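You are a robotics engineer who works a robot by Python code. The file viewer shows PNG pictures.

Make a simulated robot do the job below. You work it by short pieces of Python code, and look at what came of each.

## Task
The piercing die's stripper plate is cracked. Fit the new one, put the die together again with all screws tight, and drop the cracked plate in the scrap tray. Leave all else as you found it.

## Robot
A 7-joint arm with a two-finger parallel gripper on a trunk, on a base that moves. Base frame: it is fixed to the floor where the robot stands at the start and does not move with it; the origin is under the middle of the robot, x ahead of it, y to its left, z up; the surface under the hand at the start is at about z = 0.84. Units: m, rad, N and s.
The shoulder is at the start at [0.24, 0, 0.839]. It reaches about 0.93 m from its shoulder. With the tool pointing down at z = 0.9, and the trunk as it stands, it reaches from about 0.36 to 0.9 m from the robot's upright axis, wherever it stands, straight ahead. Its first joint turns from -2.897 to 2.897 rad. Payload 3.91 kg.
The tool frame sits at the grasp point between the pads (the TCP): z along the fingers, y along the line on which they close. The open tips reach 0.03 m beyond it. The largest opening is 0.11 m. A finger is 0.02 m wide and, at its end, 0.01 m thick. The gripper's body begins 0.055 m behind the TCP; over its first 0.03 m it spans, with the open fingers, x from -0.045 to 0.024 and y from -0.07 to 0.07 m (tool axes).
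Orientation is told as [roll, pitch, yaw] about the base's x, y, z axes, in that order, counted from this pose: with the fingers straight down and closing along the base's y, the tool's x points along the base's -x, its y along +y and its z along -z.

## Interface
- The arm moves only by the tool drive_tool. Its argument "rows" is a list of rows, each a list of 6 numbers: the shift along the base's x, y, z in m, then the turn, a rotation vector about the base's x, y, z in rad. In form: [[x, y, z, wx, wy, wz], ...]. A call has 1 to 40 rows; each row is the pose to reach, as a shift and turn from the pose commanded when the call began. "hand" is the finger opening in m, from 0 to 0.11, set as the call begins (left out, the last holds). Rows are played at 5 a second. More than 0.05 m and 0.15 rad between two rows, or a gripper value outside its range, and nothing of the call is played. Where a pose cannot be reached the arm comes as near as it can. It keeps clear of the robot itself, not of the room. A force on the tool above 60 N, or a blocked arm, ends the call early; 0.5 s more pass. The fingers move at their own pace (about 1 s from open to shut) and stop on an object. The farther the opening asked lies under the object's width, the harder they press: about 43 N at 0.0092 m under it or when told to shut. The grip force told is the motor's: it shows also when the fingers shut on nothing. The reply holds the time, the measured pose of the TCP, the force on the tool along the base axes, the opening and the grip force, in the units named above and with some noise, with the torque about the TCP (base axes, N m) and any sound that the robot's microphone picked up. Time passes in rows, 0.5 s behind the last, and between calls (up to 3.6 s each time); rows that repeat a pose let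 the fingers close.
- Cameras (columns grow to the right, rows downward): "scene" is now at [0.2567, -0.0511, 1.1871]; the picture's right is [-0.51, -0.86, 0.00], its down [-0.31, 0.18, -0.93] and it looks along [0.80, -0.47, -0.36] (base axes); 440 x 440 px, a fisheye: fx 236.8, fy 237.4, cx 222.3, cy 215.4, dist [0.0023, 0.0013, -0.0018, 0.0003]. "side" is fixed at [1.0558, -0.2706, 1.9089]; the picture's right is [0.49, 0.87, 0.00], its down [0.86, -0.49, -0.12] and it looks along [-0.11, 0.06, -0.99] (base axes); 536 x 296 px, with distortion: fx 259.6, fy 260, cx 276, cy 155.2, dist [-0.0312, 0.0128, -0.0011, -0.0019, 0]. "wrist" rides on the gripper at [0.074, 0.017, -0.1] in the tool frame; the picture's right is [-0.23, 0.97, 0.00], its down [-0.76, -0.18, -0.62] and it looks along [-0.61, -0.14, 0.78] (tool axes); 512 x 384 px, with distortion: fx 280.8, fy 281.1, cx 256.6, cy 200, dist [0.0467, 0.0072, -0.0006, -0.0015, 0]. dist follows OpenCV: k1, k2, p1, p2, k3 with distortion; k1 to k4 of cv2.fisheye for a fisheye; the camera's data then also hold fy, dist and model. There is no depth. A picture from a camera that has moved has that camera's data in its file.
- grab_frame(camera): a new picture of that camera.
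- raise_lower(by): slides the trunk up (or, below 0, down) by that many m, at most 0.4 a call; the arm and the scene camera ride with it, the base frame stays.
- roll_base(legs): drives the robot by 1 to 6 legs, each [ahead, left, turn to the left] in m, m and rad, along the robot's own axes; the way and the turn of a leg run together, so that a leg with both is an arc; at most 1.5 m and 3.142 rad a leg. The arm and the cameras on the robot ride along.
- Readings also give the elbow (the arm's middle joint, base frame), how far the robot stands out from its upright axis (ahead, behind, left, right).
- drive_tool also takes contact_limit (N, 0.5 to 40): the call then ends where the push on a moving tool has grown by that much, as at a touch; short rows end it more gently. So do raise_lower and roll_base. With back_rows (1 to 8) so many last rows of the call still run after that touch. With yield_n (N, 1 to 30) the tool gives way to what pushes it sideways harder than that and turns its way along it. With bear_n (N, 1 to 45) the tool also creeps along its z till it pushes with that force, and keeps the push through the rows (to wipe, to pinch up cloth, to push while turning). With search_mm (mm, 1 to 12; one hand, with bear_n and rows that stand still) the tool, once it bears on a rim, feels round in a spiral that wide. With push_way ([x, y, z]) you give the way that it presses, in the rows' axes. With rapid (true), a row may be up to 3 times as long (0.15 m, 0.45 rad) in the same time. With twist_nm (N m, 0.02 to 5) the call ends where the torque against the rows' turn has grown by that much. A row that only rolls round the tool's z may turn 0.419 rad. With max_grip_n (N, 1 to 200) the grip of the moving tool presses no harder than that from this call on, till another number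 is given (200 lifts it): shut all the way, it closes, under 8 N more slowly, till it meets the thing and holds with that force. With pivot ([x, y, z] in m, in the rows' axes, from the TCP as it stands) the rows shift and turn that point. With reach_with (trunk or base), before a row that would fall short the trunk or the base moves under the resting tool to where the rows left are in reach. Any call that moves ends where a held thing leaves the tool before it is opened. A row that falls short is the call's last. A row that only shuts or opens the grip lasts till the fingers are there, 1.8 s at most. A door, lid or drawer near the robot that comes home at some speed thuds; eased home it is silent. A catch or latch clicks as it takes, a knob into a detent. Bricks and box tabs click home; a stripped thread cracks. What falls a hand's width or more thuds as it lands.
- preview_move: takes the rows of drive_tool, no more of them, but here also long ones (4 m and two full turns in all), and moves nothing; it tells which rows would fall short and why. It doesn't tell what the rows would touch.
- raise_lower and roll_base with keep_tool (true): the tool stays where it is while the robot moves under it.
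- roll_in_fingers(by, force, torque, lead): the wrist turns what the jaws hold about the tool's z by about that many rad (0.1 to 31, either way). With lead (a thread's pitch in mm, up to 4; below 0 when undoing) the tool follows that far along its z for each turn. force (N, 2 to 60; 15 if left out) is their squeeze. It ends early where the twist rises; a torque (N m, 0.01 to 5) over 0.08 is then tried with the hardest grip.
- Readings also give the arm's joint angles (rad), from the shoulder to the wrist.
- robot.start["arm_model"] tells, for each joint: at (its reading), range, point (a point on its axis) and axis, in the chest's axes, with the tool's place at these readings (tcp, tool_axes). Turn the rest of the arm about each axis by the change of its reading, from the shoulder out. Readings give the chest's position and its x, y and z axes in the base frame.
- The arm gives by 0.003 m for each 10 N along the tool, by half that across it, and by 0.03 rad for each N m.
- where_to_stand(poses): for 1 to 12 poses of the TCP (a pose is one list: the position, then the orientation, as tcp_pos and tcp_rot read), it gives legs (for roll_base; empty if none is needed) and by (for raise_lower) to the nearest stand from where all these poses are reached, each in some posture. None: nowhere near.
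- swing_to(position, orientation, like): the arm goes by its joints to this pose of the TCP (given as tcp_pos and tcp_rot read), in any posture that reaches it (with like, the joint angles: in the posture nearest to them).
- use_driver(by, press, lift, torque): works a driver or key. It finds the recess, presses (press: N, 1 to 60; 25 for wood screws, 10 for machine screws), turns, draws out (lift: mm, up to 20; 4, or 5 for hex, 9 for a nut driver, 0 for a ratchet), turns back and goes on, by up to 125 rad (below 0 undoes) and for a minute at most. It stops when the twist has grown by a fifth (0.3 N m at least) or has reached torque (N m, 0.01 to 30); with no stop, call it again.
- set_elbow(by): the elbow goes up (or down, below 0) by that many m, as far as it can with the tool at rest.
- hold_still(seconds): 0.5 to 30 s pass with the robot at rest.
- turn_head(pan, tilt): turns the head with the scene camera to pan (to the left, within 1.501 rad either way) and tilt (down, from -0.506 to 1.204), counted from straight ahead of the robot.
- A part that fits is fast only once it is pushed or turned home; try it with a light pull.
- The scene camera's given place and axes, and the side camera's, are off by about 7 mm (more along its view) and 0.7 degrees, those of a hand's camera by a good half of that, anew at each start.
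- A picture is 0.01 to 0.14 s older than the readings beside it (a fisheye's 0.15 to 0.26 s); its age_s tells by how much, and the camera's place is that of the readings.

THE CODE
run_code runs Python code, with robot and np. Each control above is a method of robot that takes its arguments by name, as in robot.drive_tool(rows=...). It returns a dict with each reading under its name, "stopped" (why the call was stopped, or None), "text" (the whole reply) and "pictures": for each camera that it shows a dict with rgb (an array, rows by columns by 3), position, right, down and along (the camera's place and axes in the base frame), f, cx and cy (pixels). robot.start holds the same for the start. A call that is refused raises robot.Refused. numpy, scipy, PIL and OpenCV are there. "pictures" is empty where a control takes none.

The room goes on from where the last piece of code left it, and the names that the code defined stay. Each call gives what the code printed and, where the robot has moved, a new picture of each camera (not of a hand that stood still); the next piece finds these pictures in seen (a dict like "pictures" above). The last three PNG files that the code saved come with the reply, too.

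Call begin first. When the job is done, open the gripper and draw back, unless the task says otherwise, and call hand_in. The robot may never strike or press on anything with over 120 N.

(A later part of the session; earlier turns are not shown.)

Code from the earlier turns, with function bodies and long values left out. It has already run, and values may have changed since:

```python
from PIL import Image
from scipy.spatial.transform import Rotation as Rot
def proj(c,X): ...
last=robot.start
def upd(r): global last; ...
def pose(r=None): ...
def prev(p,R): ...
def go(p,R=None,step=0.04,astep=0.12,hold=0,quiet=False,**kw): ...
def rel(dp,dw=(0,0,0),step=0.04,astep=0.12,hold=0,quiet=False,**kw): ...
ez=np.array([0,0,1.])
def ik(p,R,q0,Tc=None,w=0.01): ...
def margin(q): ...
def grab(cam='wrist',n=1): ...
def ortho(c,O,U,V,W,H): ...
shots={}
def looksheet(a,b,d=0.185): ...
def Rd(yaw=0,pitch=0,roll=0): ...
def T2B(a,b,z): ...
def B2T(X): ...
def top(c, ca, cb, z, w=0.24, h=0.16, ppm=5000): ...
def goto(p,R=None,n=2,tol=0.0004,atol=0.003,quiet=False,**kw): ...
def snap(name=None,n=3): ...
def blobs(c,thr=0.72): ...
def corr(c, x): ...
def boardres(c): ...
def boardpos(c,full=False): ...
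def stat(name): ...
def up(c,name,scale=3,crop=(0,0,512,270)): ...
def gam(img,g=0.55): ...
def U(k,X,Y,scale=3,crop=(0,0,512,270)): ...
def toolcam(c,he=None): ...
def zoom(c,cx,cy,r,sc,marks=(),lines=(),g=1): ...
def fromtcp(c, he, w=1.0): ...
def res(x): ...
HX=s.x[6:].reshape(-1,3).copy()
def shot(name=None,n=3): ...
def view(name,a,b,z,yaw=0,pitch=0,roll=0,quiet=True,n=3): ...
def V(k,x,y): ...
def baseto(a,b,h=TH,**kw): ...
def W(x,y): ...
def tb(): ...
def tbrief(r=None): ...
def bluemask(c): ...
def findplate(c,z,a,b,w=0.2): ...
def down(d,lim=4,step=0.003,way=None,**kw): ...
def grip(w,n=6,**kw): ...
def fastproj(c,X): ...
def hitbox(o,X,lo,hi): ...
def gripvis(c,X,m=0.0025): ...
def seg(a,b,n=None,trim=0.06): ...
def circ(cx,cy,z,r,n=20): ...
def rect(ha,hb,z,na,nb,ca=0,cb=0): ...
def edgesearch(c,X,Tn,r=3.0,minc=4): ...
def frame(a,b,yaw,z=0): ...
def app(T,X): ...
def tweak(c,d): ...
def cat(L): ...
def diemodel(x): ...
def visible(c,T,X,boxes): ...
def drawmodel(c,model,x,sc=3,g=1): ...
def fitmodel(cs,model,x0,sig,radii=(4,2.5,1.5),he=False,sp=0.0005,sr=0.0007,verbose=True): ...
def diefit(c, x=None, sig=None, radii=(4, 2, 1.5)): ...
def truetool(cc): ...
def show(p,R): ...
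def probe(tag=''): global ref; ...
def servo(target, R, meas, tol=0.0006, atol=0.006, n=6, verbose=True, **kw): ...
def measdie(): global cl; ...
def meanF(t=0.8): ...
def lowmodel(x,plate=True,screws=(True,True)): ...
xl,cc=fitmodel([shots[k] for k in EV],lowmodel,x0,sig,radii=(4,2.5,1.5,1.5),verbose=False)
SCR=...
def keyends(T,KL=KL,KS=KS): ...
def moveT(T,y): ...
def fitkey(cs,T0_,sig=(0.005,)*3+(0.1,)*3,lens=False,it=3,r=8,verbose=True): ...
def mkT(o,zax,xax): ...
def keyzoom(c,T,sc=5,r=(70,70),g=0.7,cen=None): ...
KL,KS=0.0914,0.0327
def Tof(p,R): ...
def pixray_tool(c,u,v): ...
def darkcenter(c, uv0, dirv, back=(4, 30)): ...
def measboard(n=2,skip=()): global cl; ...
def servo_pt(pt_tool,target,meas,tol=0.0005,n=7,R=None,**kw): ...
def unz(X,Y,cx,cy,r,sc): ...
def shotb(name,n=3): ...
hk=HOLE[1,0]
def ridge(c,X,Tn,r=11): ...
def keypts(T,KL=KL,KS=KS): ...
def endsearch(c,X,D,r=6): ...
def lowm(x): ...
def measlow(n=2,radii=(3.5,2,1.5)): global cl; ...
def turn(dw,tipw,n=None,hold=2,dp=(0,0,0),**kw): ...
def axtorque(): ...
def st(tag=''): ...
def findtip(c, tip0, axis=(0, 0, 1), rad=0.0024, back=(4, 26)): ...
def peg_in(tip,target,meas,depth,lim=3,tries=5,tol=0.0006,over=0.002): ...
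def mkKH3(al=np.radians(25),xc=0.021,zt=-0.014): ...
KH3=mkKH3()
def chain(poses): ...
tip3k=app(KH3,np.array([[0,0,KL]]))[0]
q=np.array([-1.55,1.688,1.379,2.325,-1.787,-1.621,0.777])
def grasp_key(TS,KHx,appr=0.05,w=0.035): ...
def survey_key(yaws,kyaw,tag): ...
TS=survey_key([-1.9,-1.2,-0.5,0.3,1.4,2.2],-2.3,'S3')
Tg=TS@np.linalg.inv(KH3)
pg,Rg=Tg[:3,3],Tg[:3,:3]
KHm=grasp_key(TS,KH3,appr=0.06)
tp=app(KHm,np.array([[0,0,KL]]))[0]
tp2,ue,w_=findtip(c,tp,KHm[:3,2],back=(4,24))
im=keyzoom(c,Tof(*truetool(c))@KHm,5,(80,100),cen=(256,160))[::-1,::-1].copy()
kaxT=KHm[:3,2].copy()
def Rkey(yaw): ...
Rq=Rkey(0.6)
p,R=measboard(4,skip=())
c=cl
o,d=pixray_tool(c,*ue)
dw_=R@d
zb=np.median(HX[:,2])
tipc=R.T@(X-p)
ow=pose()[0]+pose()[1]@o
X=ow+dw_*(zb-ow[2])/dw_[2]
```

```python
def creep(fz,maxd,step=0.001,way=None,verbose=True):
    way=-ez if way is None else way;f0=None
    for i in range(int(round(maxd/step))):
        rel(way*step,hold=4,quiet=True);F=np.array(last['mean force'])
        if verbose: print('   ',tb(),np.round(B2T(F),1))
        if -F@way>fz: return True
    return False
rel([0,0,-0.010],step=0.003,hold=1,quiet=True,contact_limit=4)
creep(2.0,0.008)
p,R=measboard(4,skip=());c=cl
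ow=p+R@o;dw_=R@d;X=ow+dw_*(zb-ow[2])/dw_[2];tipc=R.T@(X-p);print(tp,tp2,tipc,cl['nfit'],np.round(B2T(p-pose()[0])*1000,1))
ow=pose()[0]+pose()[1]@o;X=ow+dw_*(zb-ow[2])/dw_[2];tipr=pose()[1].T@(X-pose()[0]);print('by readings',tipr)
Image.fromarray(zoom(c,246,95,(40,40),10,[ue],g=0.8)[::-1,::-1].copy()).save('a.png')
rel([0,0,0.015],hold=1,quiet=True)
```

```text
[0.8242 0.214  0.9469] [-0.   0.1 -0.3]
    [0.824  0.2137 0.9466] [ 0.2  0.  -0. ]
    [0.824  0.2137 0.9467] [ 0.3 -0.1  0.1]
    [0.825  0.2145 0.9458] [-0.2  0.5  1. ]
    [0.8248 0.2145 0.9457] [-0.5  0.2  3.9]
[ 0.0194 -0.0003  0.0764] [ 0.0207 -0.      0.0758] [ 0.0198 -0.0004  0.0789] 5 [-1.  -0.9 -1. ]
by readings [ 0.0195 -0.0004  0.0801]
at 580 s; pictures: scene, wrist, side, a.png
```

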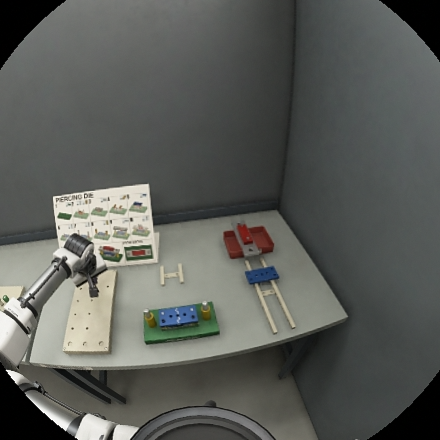

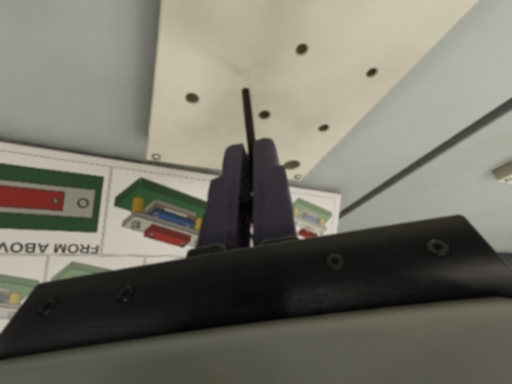

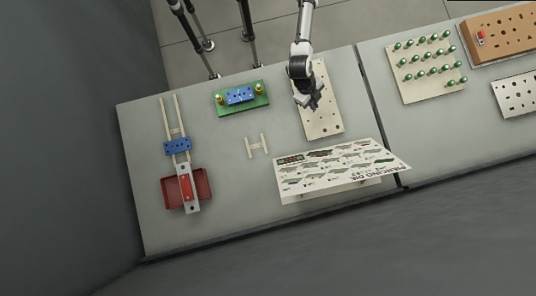

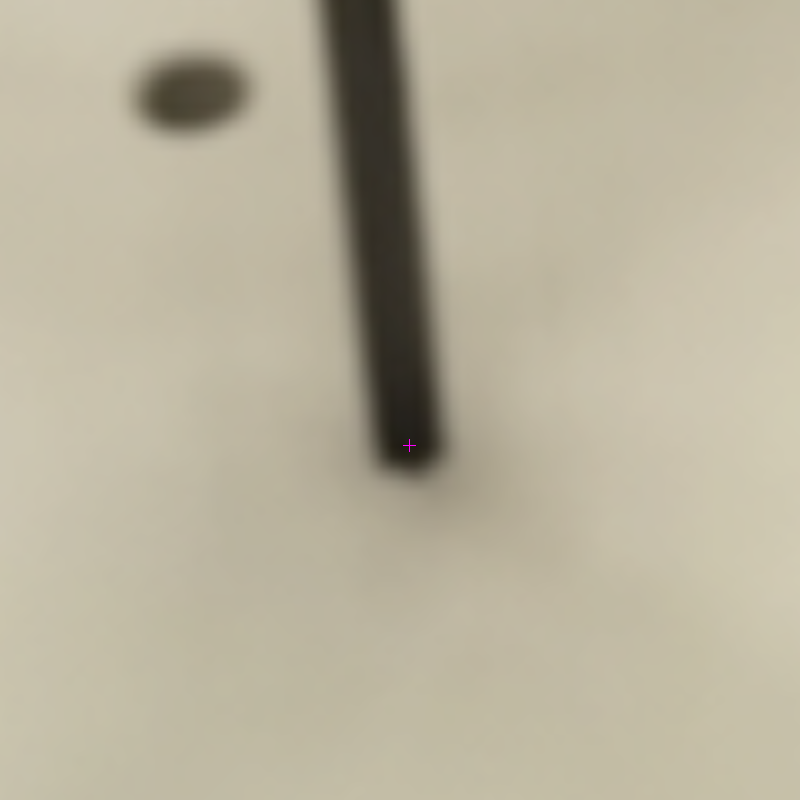

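```python
tipT=np.array([0.0201,-0.0003,0.0779])
def tipz(): 
    p,R=pose();return (p+R@tipT)[2]
def keyover(s_,yaw,h=0.002):
    R=Rkey(yaw);tg=T2B(*SCR[s_])
    go(tg+[0,0,0.06]-R@tipT,R,quiet=True)
    go(tg+[0,0,0.008]-R@tipT,R,step=0.012,hold=3,quiet=True,contact_limit=5)
    return servo_pt(tipT,tg+[0,0,h],measlow,tol=0.0005,n=6)
go(T2B(0.78,0.18,1.08),Rkey(0.2),quiet=True)
go(T2B(0.70,0.06,1.08),Rkey(-1.2),quiet=True)
keyover('L',-1.77,0.003)
print(np.round(B2T(truetool(cl)[0]-pose()[0])*1000,1),last['joint angles'])
Image.fromarray(drawmodel(cl,lowm,xl,5)[150:1350,600:2000]).save('a.png')
```

```text
point err mm [-1.75  1.35 -3.23]
   point err mm [ 0.22 -0.54 -1.07]
   point err mm [ 1.09 -0.86 -1.23]
   point err mm [ 1.1  -0.75 -1.1 ]
   point err mm [0.1  1.04 0.37]
   point err mm [-0.17 -0.15 -0.77]
[-1.1 -1.4 -1.4] [-1.405, 1.407, 1.426, 2.033, -1.874, -1.583, 1.115]
at 593 s; pictures: scene, wrist, side, a.png
```

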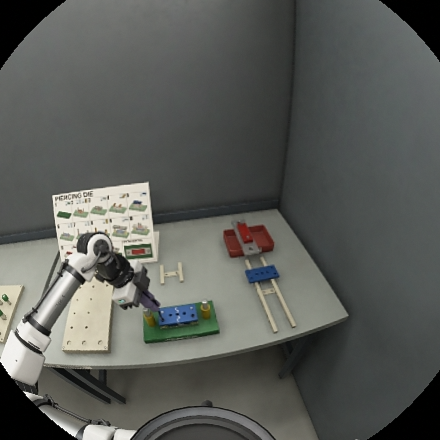

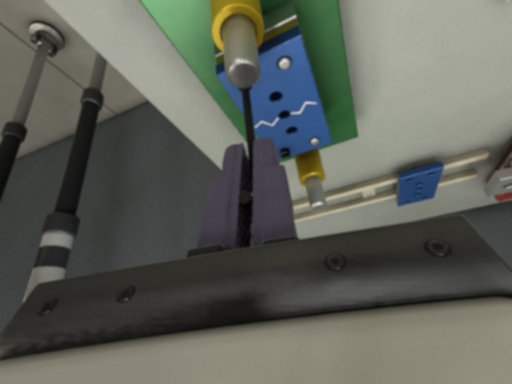

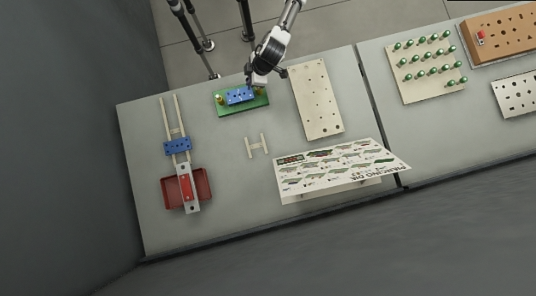

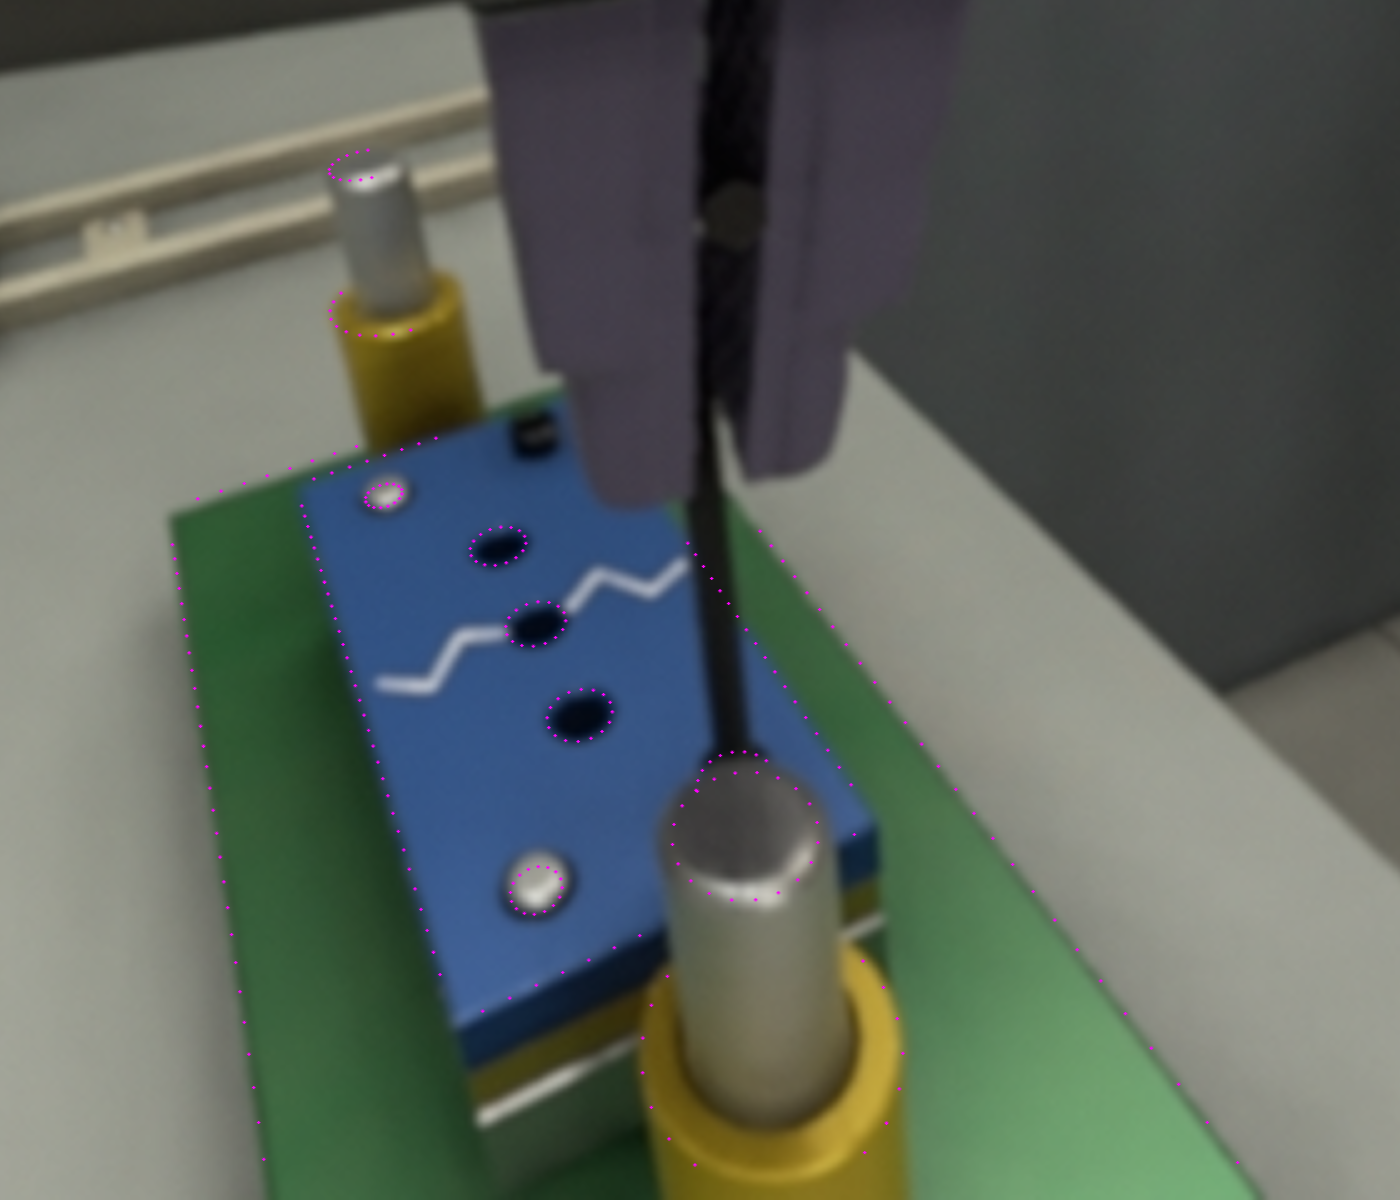

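```python
def seen_tip(s_):
    p,R=measlow(2);e=(B2T(p+R@tipT)-SCR[s_])*1000;print('   tip - head top, mm',np.round(e,2),'F',np.round(B2T(last.get('mean force',last['contact_force'])),1),'Tz %.2f'%axtorque());return e
creep(2.5,0.010);seen_tip('L')
```

```text
[0.681  0.0074 0.989 ] [-0.1 -0.1 -0.3]
    [0.682  0.0067 0.987 ] [ 0. -0.  0.]
    [0.6813 0.0073 0.9852] [0.  0.1 0.1]
    [0.6805 0.0088 0.9844] [-0.1 -0.2 -0.2]
    [0.6827 0.007  0.984 ] [-0.2  0.3  0. ]
    [0.6826 0.0071 0.984 ] [ 0.2 -0.1  2.6]
   tip - head top, mm [-0.04 -0.49 -2.78] F [ 0.2 -0.1  2.6] Tz 0.01
at 600 s; pictures: scene, wrist, side
```

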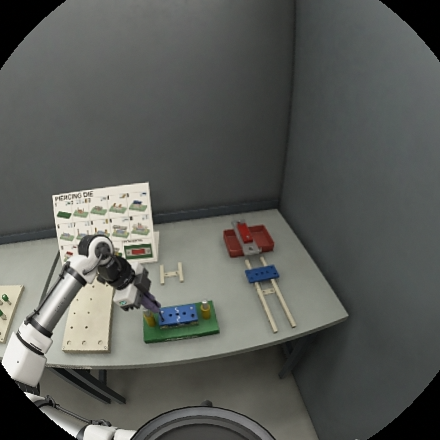

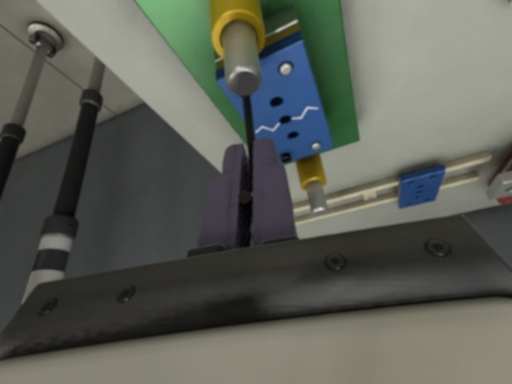

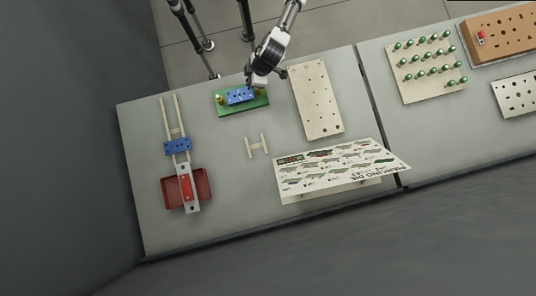

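```python
def fixF(fz=5.0):
    # shift that takes the side force away and keeps the push near fz
    F=np.array(last.get('mean force',last['contact_force']));d=np.zeros(3)
    d[:2]=np.where(np.abs(F[:2])>2.0,F[:2]*0.00012,0);d[2]=(F[2]-fz)*0.00015 if abs(F[2]-fz)>2.5 else 0
    return np.clip(d,-0.0012,0.0012)
def keyturn(step,n,tmax=1.6,wmax=0.008,fz=5.0,hold=2,stop=None,rows=1):
    log=[]
    for i in range(n):
        turn([0,0,step],pose()[1]@tipT,n=rows,hold=hold,dp=fixF(fz));st(i);log.append((show(*pose())[5],axtorque(),last['width']))
        if abs(log[-1][1])>tmax or last['width']>wmax or last['stopped']: break
        if stop and stop(log): break
    return np.array(log)
rel([0,0,-0.001],hold=3,quiet=True);st('press')
logL=keyturn(0.04,14,tmax=1.3)
seen_tip('L')
```

```text
press abz [0.6828 0.0074 0.9838] rpy [ 0.006 -0.433 -1.771] F [ 0.4 -0.1  7.2] T [-0.08  0.03  0.01] Tz 0.00 w 0.0041 g 42.8 
0 abz [0.6811 0.0103 0.9834] rpy [ 0.012 -0.436 -1.733] F [ 1.1 -0.5  6.8] T [-0.1  -0.06 -0.02] Tz -0.04 w 0.0041 g 42.7 
1 abz [0.6807 0.0101 0.9834] rpy [ 0.01  -0.433 -1.69 ] F [-0.  -0.6  7.3] T [-0.07  0.02 -0.03] Tz -0.03 w 0.0041 g 42.9 
2 abz [0.6803 0.0082 0.9843] rpy [ 0.    -0.43  -1.652] F [-0.4  1.2  4.7] T [ 0.02  0.07 -0.02] Tz -0.01 w 0.0041 g 42.8 
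3 abz [0.6793 0.0077 0.984 ] rpy [ 0.008 -0.439 -1.606] F [ 1.1 -0.8  6.4] T [-0.14 -0.1   0.03] Tz 0.01 w 0.0041 g 42.7 
4 abz [0.6791 0.0074 0.9831] rpy [ 0.006 -0.432 -1.567] F [ 0.5 -0.2  4.4] T [-0.06 -0.01 -0.03] Tz -0.04 w 0.0041 g 43.2 
5 abz [0.6781 0.0068 0.9829] rpy [ 0.007 -0.436 -1.533] F [-0.  -1.4  2.8] T [-0.09  0.01  0.  ] Tz 0.00 w 0.0041 g 42.6 
6 abz [0.6767 0.0067 0.9814] rpy [ 0.011 -0.441 -1.494] F [ 1.3 -2.3  2.3] T [-0.18 -0.12 -0.01] Tz -0.03 w 0.0041 g 43.5 
7 abz [0.6765 0.0066 0.9814] rpy [ 0.007 -0.44  -1.455] F [ 1.  -2.8  2.7] T [-0.25 -0.1   0.  ] Tz -0.01 w 0.0041 g 43.2 
8 abz [0.6763 0.0079 0.983 ] rpy [ 0.008 -0.445 -1.411] F [ 0.3 -1.7  5.1] T [-0.24 -0.1  -0.01] Tz -0.01 w 0.0041 g 43.0 
9 abz [0.676  0.0073 0.9831] rpy [ 0.006 -0.438 -1.374] F [ 0.6 -1.2  4.8] T [-0.11 -0.07 -0.03] Tz -0.03 w 0.0041 g 43.0 
10 abz [0.6741 0.0066 0.9836] rpy [ 0.008 -0.446 -1.333] F [ 0.9 -2.5  4.5] T [-0.21 -0.2  -0.01] Tz -0.01 w 0.0041 g 42.7 
11 abz [0.6743 0.006  0.9833] rpy [ 0.008 -0.44  -1.296] F [ 0.5 -1.2  4.7] T [-0.15 -0.04 -0.01] Tz -0.01 w 0.0041 g 43.0 
12 abz [0.6742 0.006  0.9833] rpy [ 0.002 -0.44  -1.246] F [ 0.7 -0.4  4.7] T [-0.08 -0.08  0.02] Tz 0.01 w 0.0041 g 43.5 
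13 abz [0.6724 0.0055 0.9823] rpy [ 0.012 -0.437 -1.215] F [ 1.7 -0.4  4.2] T [-0.05 -0.13  0.02] Tz -0.00 w 0.0041 g 42.9 
   tip - head top, mm [ 0.83 -2.37 -4.42] F [ 1.7 -0.4  4.2] Tz -0.00
at 611 s; pictures: scene, wrist, side
```

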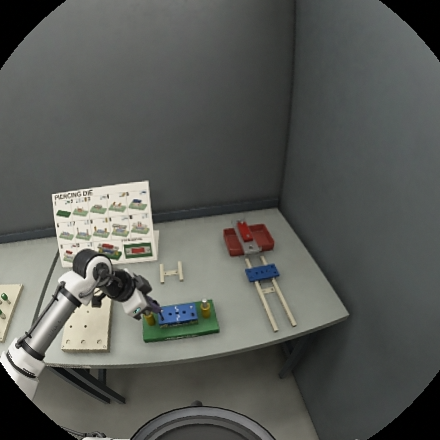

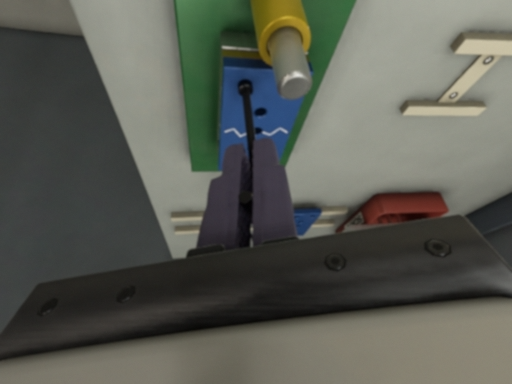

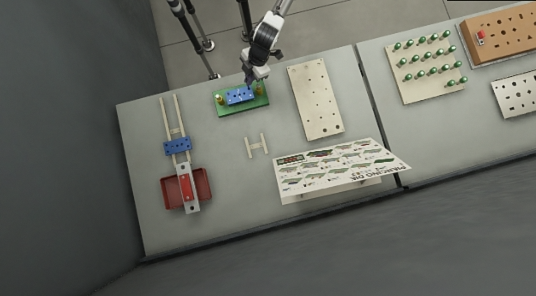

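```python
p,R=measlow(6);print(show(p,R),show(*pose()));c=cl
sc=T2B(*SCR['L'])
rings=[proj(c,np.array([sc+[0.005*np.cos(t),0.005*np.sin(t),dz] for t in np.linspace(0,2*np.pi,30)])) for dz in (0,-0.006)]
mk=proj(toolcam(c),[tipT])
Image.fromarray(np.hstack([zoom(c,246,90,(22,25),16,g=0.5)[::-1,::-1],zoom(c,246,90,(22,25),16,mk,rings,g=0.5)[::-1,::-1]])).save('a.png')
Image.fromarray(drawmodel(cl,lowm,xl,5)[150:1350,600:2000]).save('b.png')
```

```text
[ 0.6734  0.0042  0.9806  0.0135 -0.4381 -1.2148] [ 0.6724  0.0055  0.9823  0.012  -0.437  -1.2147]
at 611 s; pictures: a.png, b.png
```

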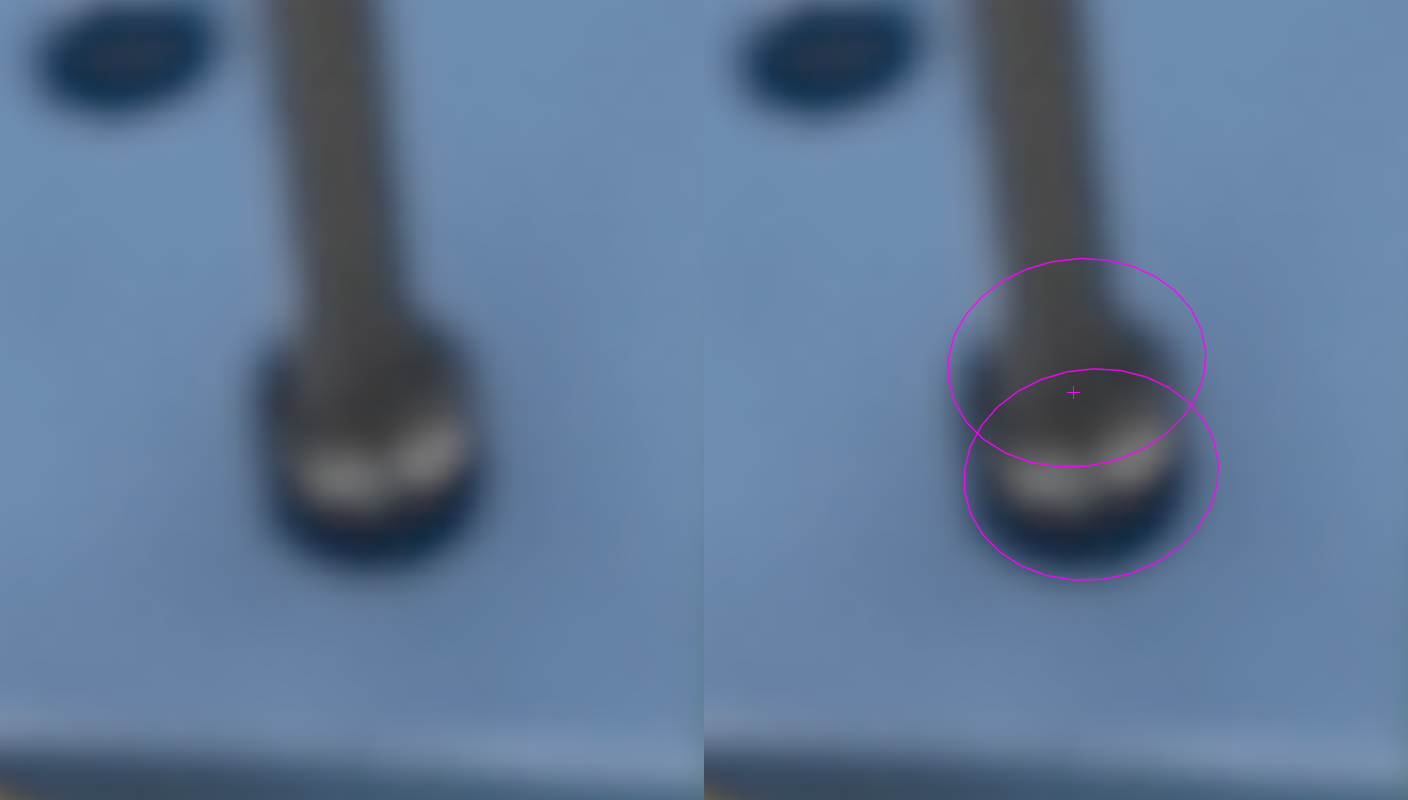

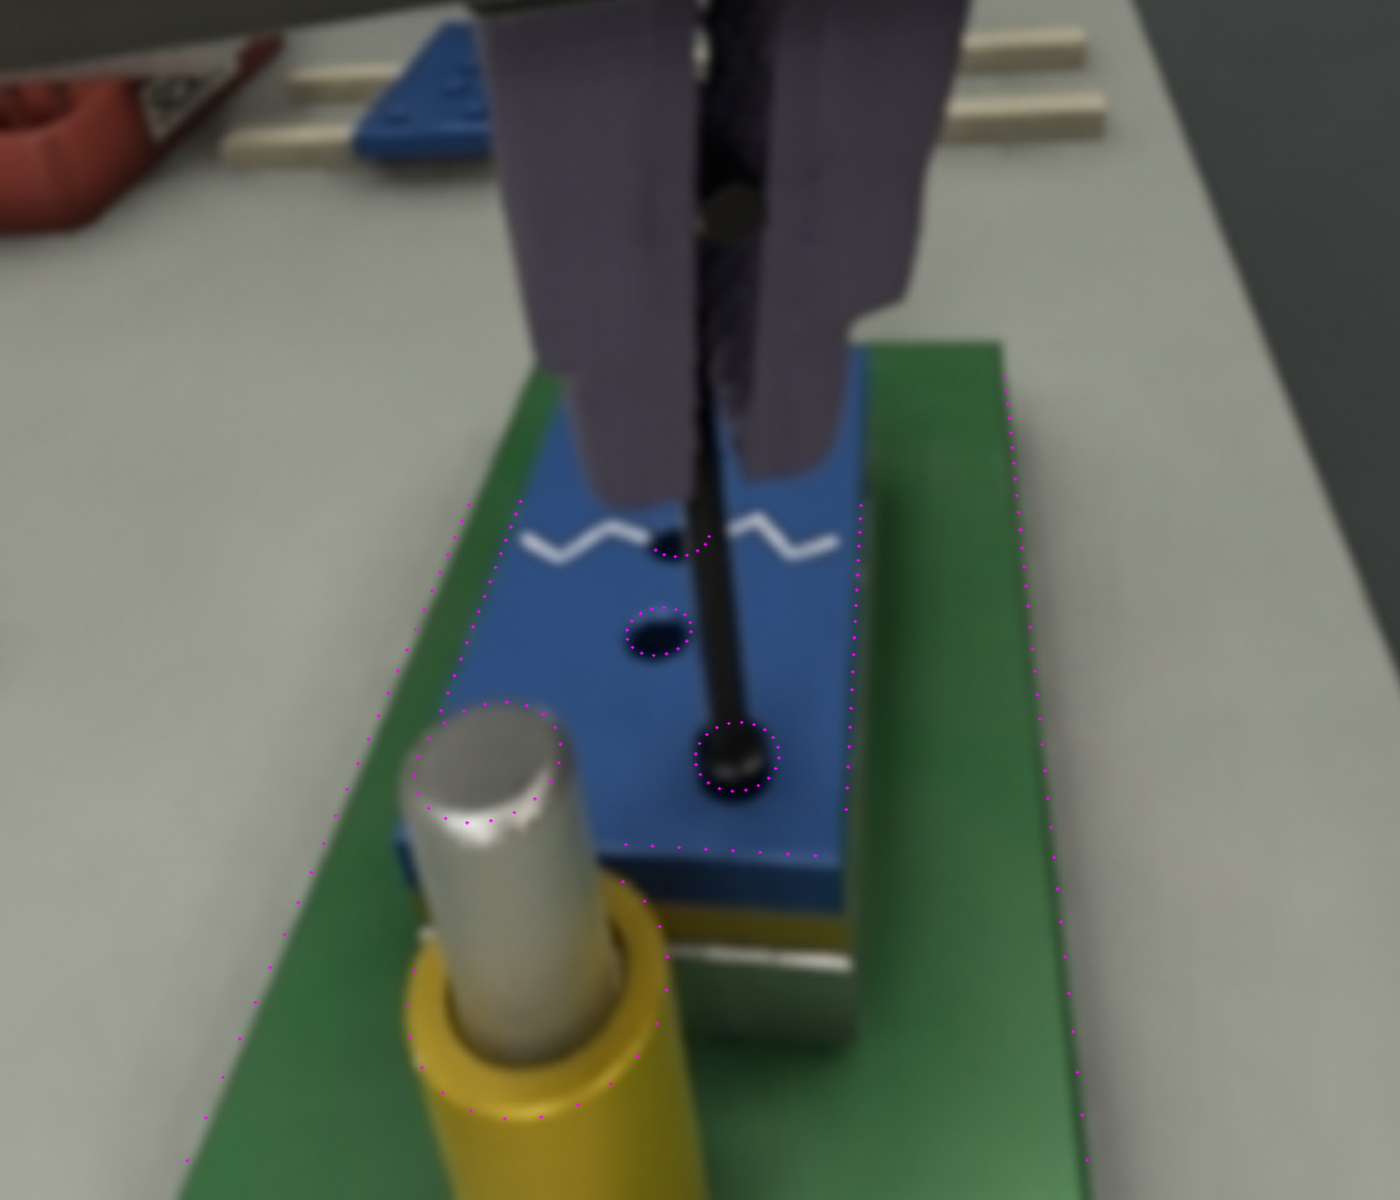

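```python
for s_ in SCR: SCR[s_][2]=0.904
rel([0,0,0.004],hold=1,quiet=True)
R=Rkey(-0.72);go(T2B(*SCR['L'])+[0,0,0.003]-R@tipT,R,astep=0.08,hold=3,quiet=True)
servo_pt(tipT,T2B(*SCR['L'])+[0,0,0.0015],measlow,tol=0.0006,n=5)
def headzoom(c,s_,sc=12):
    X=T2B(*SCR[s_]);u=proj(c,X)[0];rings=[proj(c,np.array([X+[0.0045*np.cos(t),0.0045*np.sin(t),dz] for t in np.linspace(0,2*np.pi,30)])) for dz in (0,)]
    return np.vstack([zoom(c,u[0],u[1],(20,18),sc,g=0.5)[::-1,::-1],zoom(c,u[0],u[1],(20,18),sc,proj(toolcam(c),[tipT]),rings,g=0.5)[::-1,::-1]])
im0=headzoom(cl,'L')
r=upd(robot.drive_tool(rows=[[0]*6]*5,bear_n=8,search_mm=2.5,push_way=[0,0,-1]));print(r['text']);st();print('tipz',tipz())
seen_tip('L');Image.fromarray(np.hstack([im0,headzoom(cl,'L')])).save('a.png')
```

```text
point err mm [-0.25  1.39 -2.42]
   point err mm [ 0.53  0.17 -0.43]
time_s: 631.4
tcp_pos: [0.6458, -0.1627, 0.9803]
tcp_rot: [0.02, -0.463, -0.976]
contact_force: [0.5, -3.6, 7.9]
mean force: [-1.7, 0.84, 7.5]
torque: [-0.38, -0.15, -0.05]
width: 0.0041
grip_force: 42.8
joint angles: [-1.618, 1.398, 1.485, 2.382, -1.477, -1.293, -0.038]
elbow: [0.3717, 0.1909, 1.0979]
joints allow a turn about the tool's z of: [2.967, -2.967]
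the tool went since the first touch: [-0.0008, -0.0003, -0.0038]
trunk travel left (down, up): [-0.671, 0.012]
robot x, y, heading: [0.034, -0.0859, -0.259]
stands out: [0.646, 0.34, 0.429, 0.34]
chest position: [0.1669, -0.1245, 1.1585]
chest axes: [[0.9676, -0.2524, 0.0004], [0.2524, 0.9676, 0.0003], [-0.0005, -0.0002, 1.0]]
head pan, tilt: [-0.201, 0.602]
 abz [0.666  0.003  0.9803] rpy [ 0.02  -0.463 -0.725] F [-1.9  0.4  7.5] T [-0.33 -0.24 -0.05] Tz -0.04 w 0.0041 g 42.8 
tipz 0.9016327976696947
   tip - head top, mm [ 0.63 -1.55 -2.21] F [-1.9  0.4  7.5] Tz -0.04
at 631 s; pictures: scene, wrist, side, a.png
```

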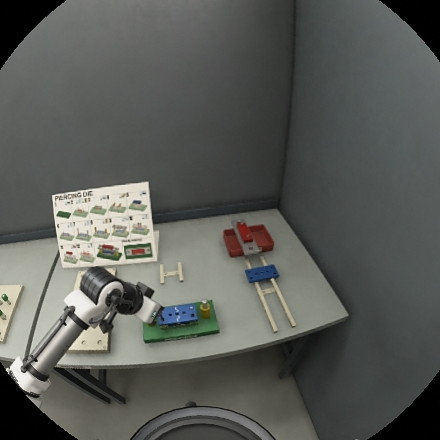

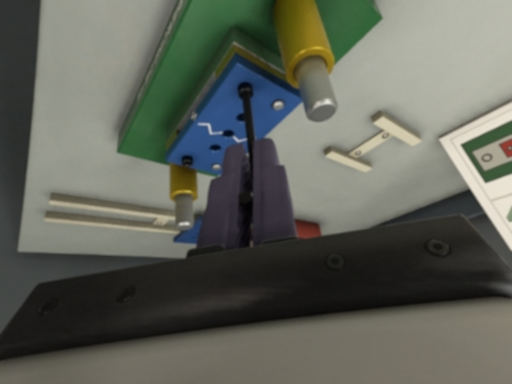

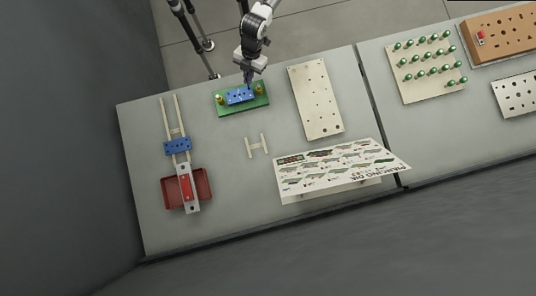

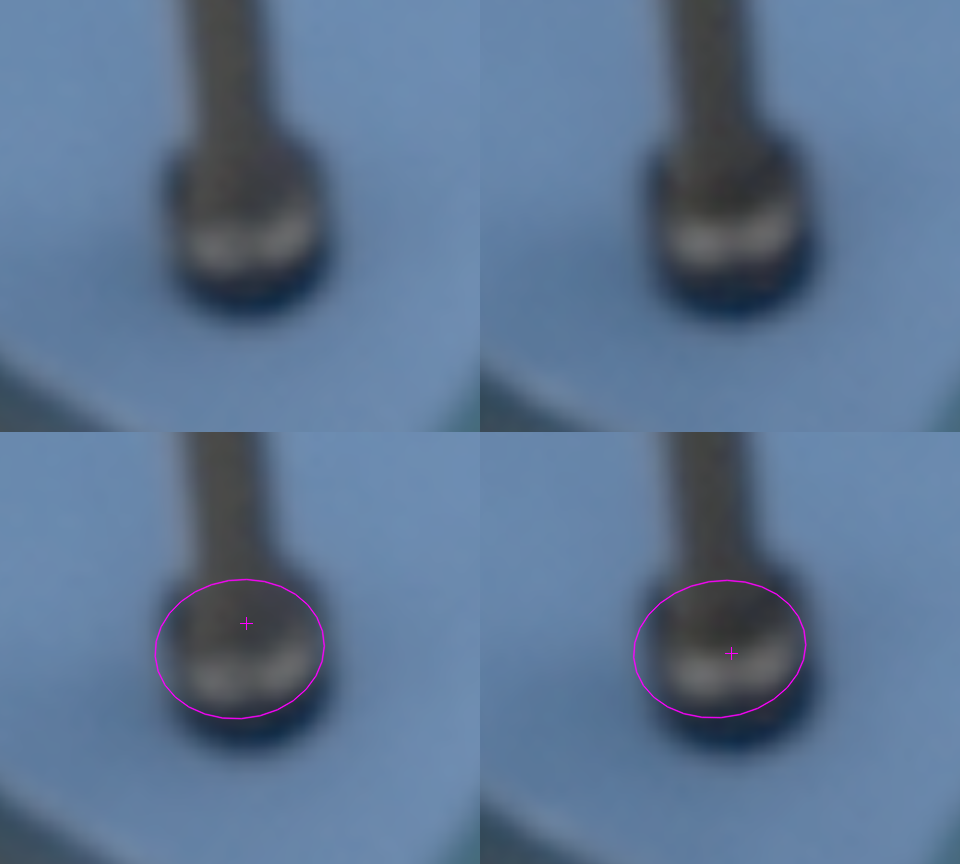

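```python
logL=keyturn(0.04,10,tmax=1.3,fz=6)
seen_tip('L');Image.fromarray(headzoom(cl,'L')).save('a.png')
```

```text
0 abz [0.6651 0.0016 0.9788] rpy [ 0.026 -0.459 -0.688] F [ 0.8 -3.4 10. ] T [-0.35 -0.25 -0.08] Tz -0.04 w 0.0041 g 43.4 
1 abz [0.6654 0.0012 0.9788] rpy [ 0.017 -0.456 -0.647] F [ 0.4 -3.3  4.9] T [-0.27 -0.06 -0.1 ] Tz -0.06 w 0.0041 g 43.0 
2 abz [0.6658 0.0006 0.9805] rpy [ 0.011 -0.445 -0.614] F [ 1.2 -2.5  5.7] T [-0.21  0.1  -0.35] Tz -0.33 w 0.0041 g 42.8 
3 abz [0.6658 0.0001 0.9806] rpy [ 0.007 -0.443 -0.583] F [ 2.9 -1.4  6.3] T [-0.27  0.32 -0.72] Tz -0.73 w 0.0042 g 43.3 
4 abz [ 0.6658 -0.0014  0.9805] rpy [ 0.012 -0.444 -0.551] F [ 4.9 -0.3  6.6] T [-0.35  0.35 -0.86] Tz -0.89 w 0.0042 g 43.4 
5 abz [ 0.666  -0.0018  0.9805] rpy [ 0.005 -0.439 -0.508] F [1.  1.  8.3] T [-0.33  0.45 -0.93] Tz -0.95 w 0.0042 g 43.8 
6 abz [ 0.6642 -0.0025  0.9808] rpy [ 0.009 -0.441 -0.467] F [ 2.1 -0.   8.6] T [-0.32  0.38 -0.84] Tz -0.85 w 0.0044 g 42.8 
7 abz [ 0.664  -0.0029  0.9808] rpy [ 0.009 -0.442 -0.435] F [3.8 0.6 9.1] T [-0.4   0.54 -1.12] Tz -1.15 w 0.0045 g 42.8 
8 abz [ 0.6649 -0.0022  0.9802] rpy [ 0.006 -0.443 -0.391] F [4.3 0.  6.3] T [-0.4   0.47 -1.07] Tz -1.09 w 0.0045 g 43.5 
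9 abz [ 0.6642 -0.0025  0.9802] rpy [ 0.012 -0.438 -0.347] F [-0.2 -0.1  3.9] T [-0.27  0.34 -0.74] Tz -0.74 w 0.0044 g 43.1 
   tip - head top, mm [ 0.79 -1.4  -2.47] F [-0.2 -0.1  3.9] Tz -0.74
at 639 s; pictures: scene, wrist, side, a.png
```

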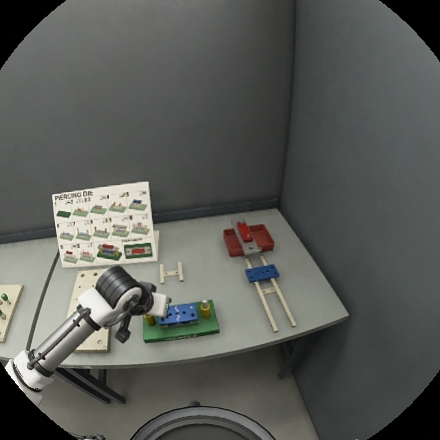

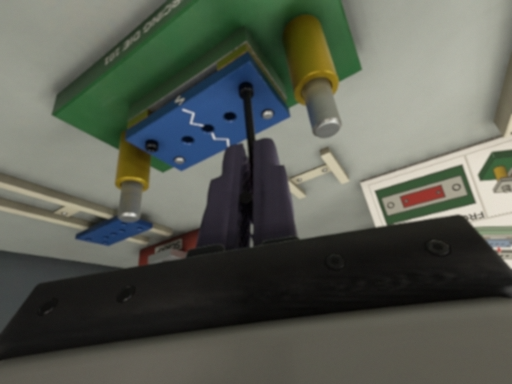

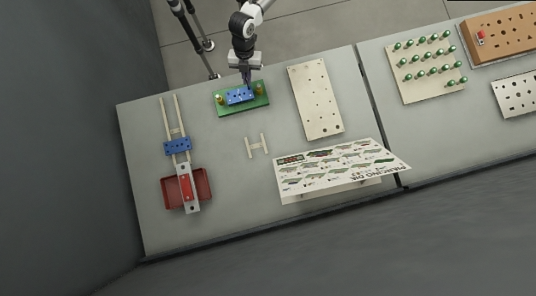

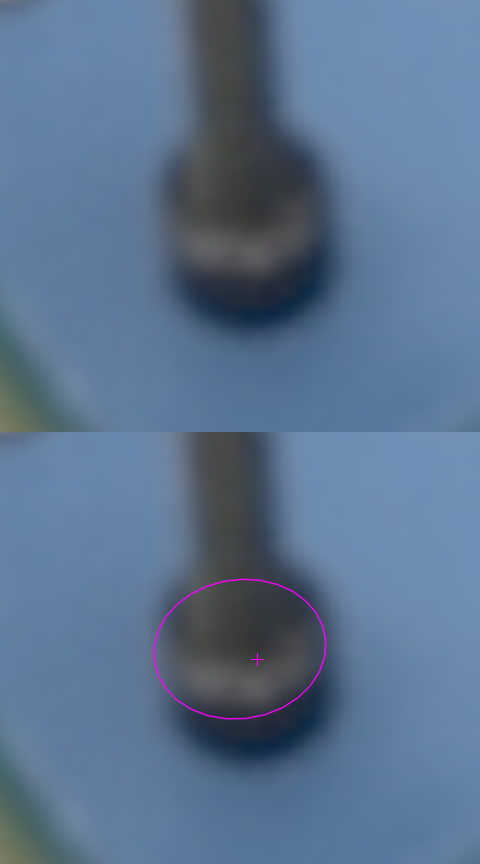

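```python
print(show(*truetool(cl)),show(*pose()),last['joint angles'])
logL2=keyturn(0.04,8,tmax=1.5,fz=6)
seen_tip('L');print(show(*truetool(cl)),show(*pose()),last['joint angles'],last['elbow'])
```

```text
[ 0.6651 -0.004   0.9806  0.0114 -0.4374 -0.3468] [ 0.6642 -0.0025  0.9802  0.012  -0.438  -0.3467] [-1.566, 1.429, 1.491, 2.457, -1.311, -1.361, -0.55]
0 abz [ 0.664  -0.003   0.9802] rpy [ 0.007 -0.437 -0.305] F [-0.7 -0.4  6.6] T [-0.2   0.45 -0.8 ] Tz -0.79 w 0.0043 g 42.8 
1 abz [ 0.664  -0.0053  0.9803] rpy [ 0.015 -0.441 -0.269] F [ 1.8 -1.   6.5] T [-0.34  0.38 -0.82] Tz -0.81 w 0.0043 g 43.3 
2 abz [ 0.664  -0.0055  0.9803] rpy [ 0.006 -0.44  -0.226] F [ 3.5 -1.2  7.1] T [-0.31  0.25 -0.87] Tz -0.86 w 0.0042 g 42.7 
3 abz [ 0.6642 -0.0057  0.9805] rpy [ 0.008 -0.441 -0.187] F [ 1.7 -0.9  6.6] T [-0.26  0.45 -0.89] Tz -0.88 w 0.0042 g 42.6 
4 abz [ 0.6636 -0.0059  0.9806] rpy [ 0.008 -0.438 -0.149] F [ 0.3 -0.6  6.6] T [-0.29  0.34 -0.77] Tz -0.76 w 0.0041 g 43.3 
5 abz [ 0.6637 -0.0063  0.9806] rpy [ 0.008 -0.439 -0.105] F [ 2.  -2.4  6.6] T [-0.35  0.24 -0.68] Tz -0.65 w 0.0041 g 42.8 
6 abz [ 0.6643 -0.0073  0.9804] rpy [ 0.011 -0.44  -0.064] F [ 1.7 -0.3  5.2] T [-0.26  0.21 -0.66] Tz -0.66 w 0.0041 g 43.2 
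7 abz [ 0.6645 -0.0076  0.9805] rpy [ 0.009 -0.437 -0.024] F [ 1.2 -1.2  3.5] T [-0.32  0.17 -0.68] Tz -0.66 w 0.0041 g 42.9 
   tip - head top, mm [ 1.42 -1.1  -2.8 ] F [ 1.2 -1.2  3.5] Tz -0.66
[ 0.665  -0.0082  0.9803  0.0092 -0.4376 -0.0246] [ 0.6645 -0.0076  0.9805  0.009  -0.437  -0.0237] [-1.492, 1.428, 1.492, 2.503, -1.18, -1.492, -0.97] [0.4148, 0.1753, 1.1085]
at 644 s; pictures: scene, wrist, side
```

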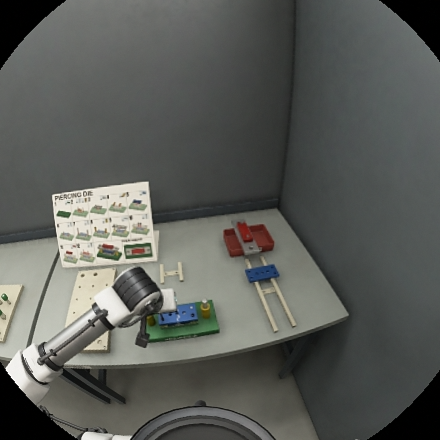

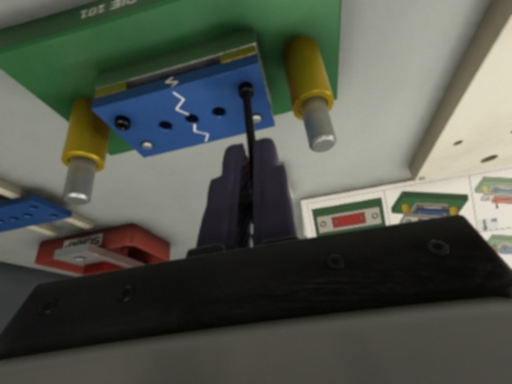

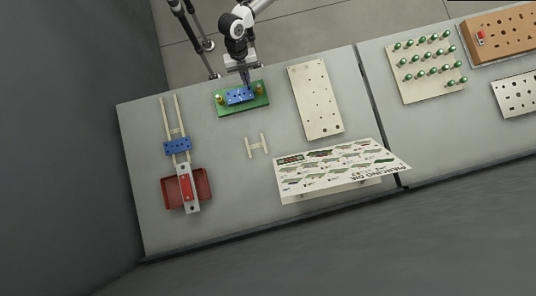

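```python
def engage(s_,yaw,tries=3,off=(0,0),first=False):
    R=Rkey(yaw);tg=T2B(*(SCR[s_]+[off[0],off[1],0]))
    if first: go(tg+[0,0,0.06]-R@tipT,R,quiet=True);go(tg+[0,0,0.008]-R@tipT,R,step=0.012,hold=2,quiet=True,contact_limit=5)
    else:
        dy=yaw-show(*pose())[5]
        if abs(dy)>0.3: turn([0,0,dy],pose()[1]@tipT,n=int(abs(dy)/0.1)+1,hold=1)
        go(tg+[0,0,0.004]-R@tipT,R,hold=3,quiet=True)
    servo_pt(tipT,tg+[0,0,0.002],measlow,tol=0.0007,n=4)
    r=upd(robot.drive_tool(rows=[[0]*6]*5,bear_n=7,search_mm=2.5,push_way=[0,0,-1]))
    print([l for l in r['text'].split('\n') if 'went' in l or 'stopped' in l]);st('searched');print('   tipz %.4f'%tipz())
    return seen_tip(s_)
def disengage(back):
    turn([0,0,back],pose()[1]@tipT,n=3,hold=2);st('unload')
    rel([0,0,0.008],step=0.0015,hold=2,quiet=True,contact_limit=14);st('out')
disengage(-0.11)
engage('L',-2.26)
```

```text
unload abz [ 0.6643 -0.0064  0.9799] rpy [ 0.015 -0.441 -0.114] F [-2.4 -3.   5.6] T [-0.22  0.1  -0.06] Tz -0.01 w 0.004 g 42.9 
out abz [ 0.6648 -0.005   0.9863] rpy [ 0.025 -0.443 -0.116] F [ 0.  -0.4 -0.3] T [-0.   -0.03  0.04] Tz 0.05 w 0.004 g 43.6 
   point err mm [ 2.16  0.66 -3.05]
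   point err mm [-0.44  0.13 -0.26]
['the tool went since the first touch: [-0.0018, -0.001, -0.0035]']
searched abz [0.6865 0.0033 0.9805] rpy [ 0.002 -0.423 -2.247] F [0.8 0.1 6.7] T [-0.01 -0.09  0.04] Tz 0.03 w 0.0041 g 42.4 
   tipz 0.9012
   tip - head top, mm [-0.74 -1.22 -2.88] F [0.8 0.1 6.7] Tz 0.03
at 671 s; pictures: scene, wrist, side
```

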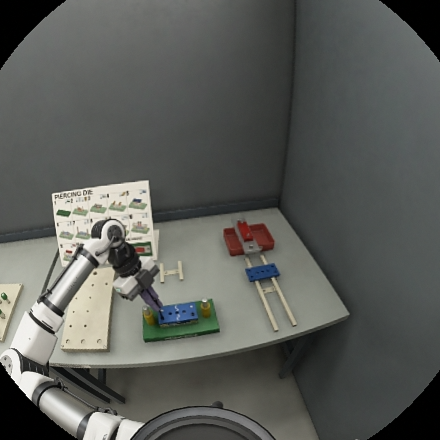

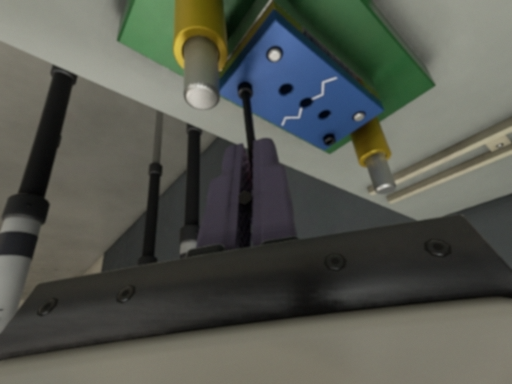

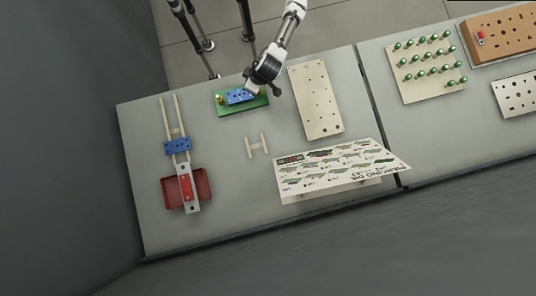

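```python
tipT=tipT+0.0011*KHm[:3,0]
logL3=keyturn(0.08,26,tmax=1.5,fz=6,rows=2)
seen_tip('L')
```

```text
0 abz [0.6847 0.0037 0.979 ] rpy [ 0.009 -0.425 -2.189] F [3.8 0.2 6. ] T [-0.05 -0.23 -0.01] Tz -0.05 w 0.0041 g 42.7 
1 abz [0.6854 0.0049 0.9802] rpy [ 0.002 -0.433 -2.115] F [2.  1.1 6.7] T [ 0.   -0.04 -0.23] Tz -0.25 w 0.0041 g 42.4 
2 abz [0.6856 0.0046 0.9796] rpy [-0.009 -0.428 -2.045] F [3.2 3.6 6.9] T [ 0.1   0.22 -0.81] Tz -0.82 w 0.0043 g 43.1 
3 abz [0.6832 0.0055 0.9809] rpy [-0.009 -0.429 -1.966] F [2.3 3.6 6.9] T [ 0.09  0.28 -0.89] Tz -0.90 w 0.0043 g 42.9 
4 abz [0.6822 0.0061 0.9799] rpy [-0.009 -0.43  -1.881] F [0.3 1.2 4.1] T [ 0.08  0.18 -0.75] Tz -0.75 w 0.0043 g 43.0 
5 abz [0.6811 0.0058 0.9805] rpy [-0.004 -0.431 -1.8  ] F [ 1.3 -0.1  4.5] T [ 0.    0.23 -0.72] Tz -0.74 w 0.0043 g 43.2 
6 abz [0.6797 0.0058 0.9791] rpy [-0.01  -0.43  -1.723] F [1.9 1.1 7.1] T [-0.11  0.19 -0.77] Tz -0.79 w 0.0043 g 43.5 
7 abz [0.6795 0.0064 0.98  ] rpy [-0.009 -0.43  -1.64 ] F [ 0.7 -0.4  4.4] T [-0.12  0.17 -0.67] Tz -0.68 w 0.0043 g 42.6 
8 abz [0.6792 0.0061 0.98  ] rpy [-0.005 -0.433 -1.563] F [-0.3  0.7  7.4] T [ 0.04  0.23 -0.63] Tz -0.63 w 0.0043 g 43.1 
9 abz [0.6783 0.006  0.9809] rpy [-0.01  -0.431 -1.488] F [-1.1  0.2  7. ] T [-0.1   0.14 -0.7 ] Tz -0.69 w 0.0043 g 43.0 
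10 abz [0.677  0.0059 0.9805] rpy [-0.008 -0.429 -1.404] F [-0.1  1.4  7.9] T [-0.12  0.16 -0.63] Tz -0.63 w 0.0043 g 43.1 
11 abz [0.6757 0.0068 0.9797] rpy [-0.005 -0.426 -1.32 ] F [-0.6  2.   6.6] T [-0.09  0.11 -0.53] Tz -0.53 w 0.0043 g 43.7 
12 abz [0.6744 0.006  0.9797] rpy [-0.009 -0.428 -1.239] F [-1.2  0.3  7.7] T [-0.14  0.1  -0.57] Tz -0.56 w 0.0043 g 42.9 
13 abz [0.6735 0.0051 0.9799] rpy [-0.009 -0.428 -1.161] F [-1.7  0.5  7.6] T [-0.1   0.09 -0.6 ] Tz -0.58 w 0.0043 g 43.0 
14 abz [0.6722 0.0051 0.979 ] rpy [-0.01  -0.432 -1.076] F [-1.5 -0.8  7. ] T [-0.16  0.09 -0.46] Tz -0.44 w 0.0043 g 42.9 
15 abz [0.6706 0.0036 0.9798] rpy [-0.008 -0.43  -0.995] F [-2.1  0.6  4.7] T [ 0.02  0.1  -0.45] Tz -0.43 w 0.0042 g 42.8 
16 abz [0.6699 0.0045 0.9799] rpy [-0.01  -0.431 -0.917] F [-2.4 -1.3  5.5] T [-0.15  0.05 -0.46] Tz -0.42 w 0.0042 g 42.4 
17 abz [0.669  0.0029 0.9808] rpy [-0.005 -0.431 -0.838] F [-2.1 -0.2  7.8] T [-0.15  0.06 -0.39] Tz -0.37 w 0.0042 g 42.8 
18 abz [0.6681 0.0032 0.9803] rpy [-0.007 -0.432 -0.757] F [-2.7 -2.5  5.1] T [-0.18  0.04 -0.36] Tz -0.31 w 0.0042 g 43.3 
19 abz [0.6672 0.0013 0.9801] rpy [-0.007 -0.43  -0.672] F [-2.6 -2.2  7.6] T [-0.23  0.01 -0.39] Tz -0.35 w 0.0042 g 43.0 
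20 abz [0.666  0.0009 0.9796] rpy [-0.006 -0.439 -0.593] F [ 2.7 -3.4  7.4] T [-0.21 -0.15 -0.33] Tz -0.32 w 0.0042 g 42.8 
21 abz [ 0.6676 -0.0004  0.9801] rpy [-0.006 -0.435 -0.507] F [ 2.2 -1.8  4.8] T [-0.13 -0.14 -0.28] Tz -0.28 w 0.0042 g 43.4 
22 abz [ 0.6652 -0.0014  0.9798] rpy [-0.005 -0.434 -0.43 ] F [-0.2 -1.   5.6] T [-0.05 -0.15 -0.2 ] Tz -0.19 w 0.0042 g 43.0 
23 abz [ 0.6654 -0.0028  0.9803] rpy [-0.005 -0.431 -0.347] F [-1.1 -0.7  8. ] T [-0.04 -0.06 -0.19] Tz -0.18 w 0.0042 g 43.4 
24 abz [ 0.6644 -0.0032  0.9789] rpy [-0.002 -0.431 -0.268] F [0.4 0.2 4.9] T [-0.08 -0.07 -0.13] Tz -0.13 w 0.0042 g 42.8 
25 abz [ 0.6649 -0.0049  0.981 ] rpy [-0.006 -0.439 -0.186] F [ 2.3 -1.4  7. ] T [-0.07 -0.14 -0.23] Tz -0.22 w 0.0042 g 43.4 
   tip - head top, mm [ 0.25 -1.11 -2.94] F [ 2.3 -1.4  7. ] Tz -0.22
at 695 s; pictures: scene, wrist, side
```

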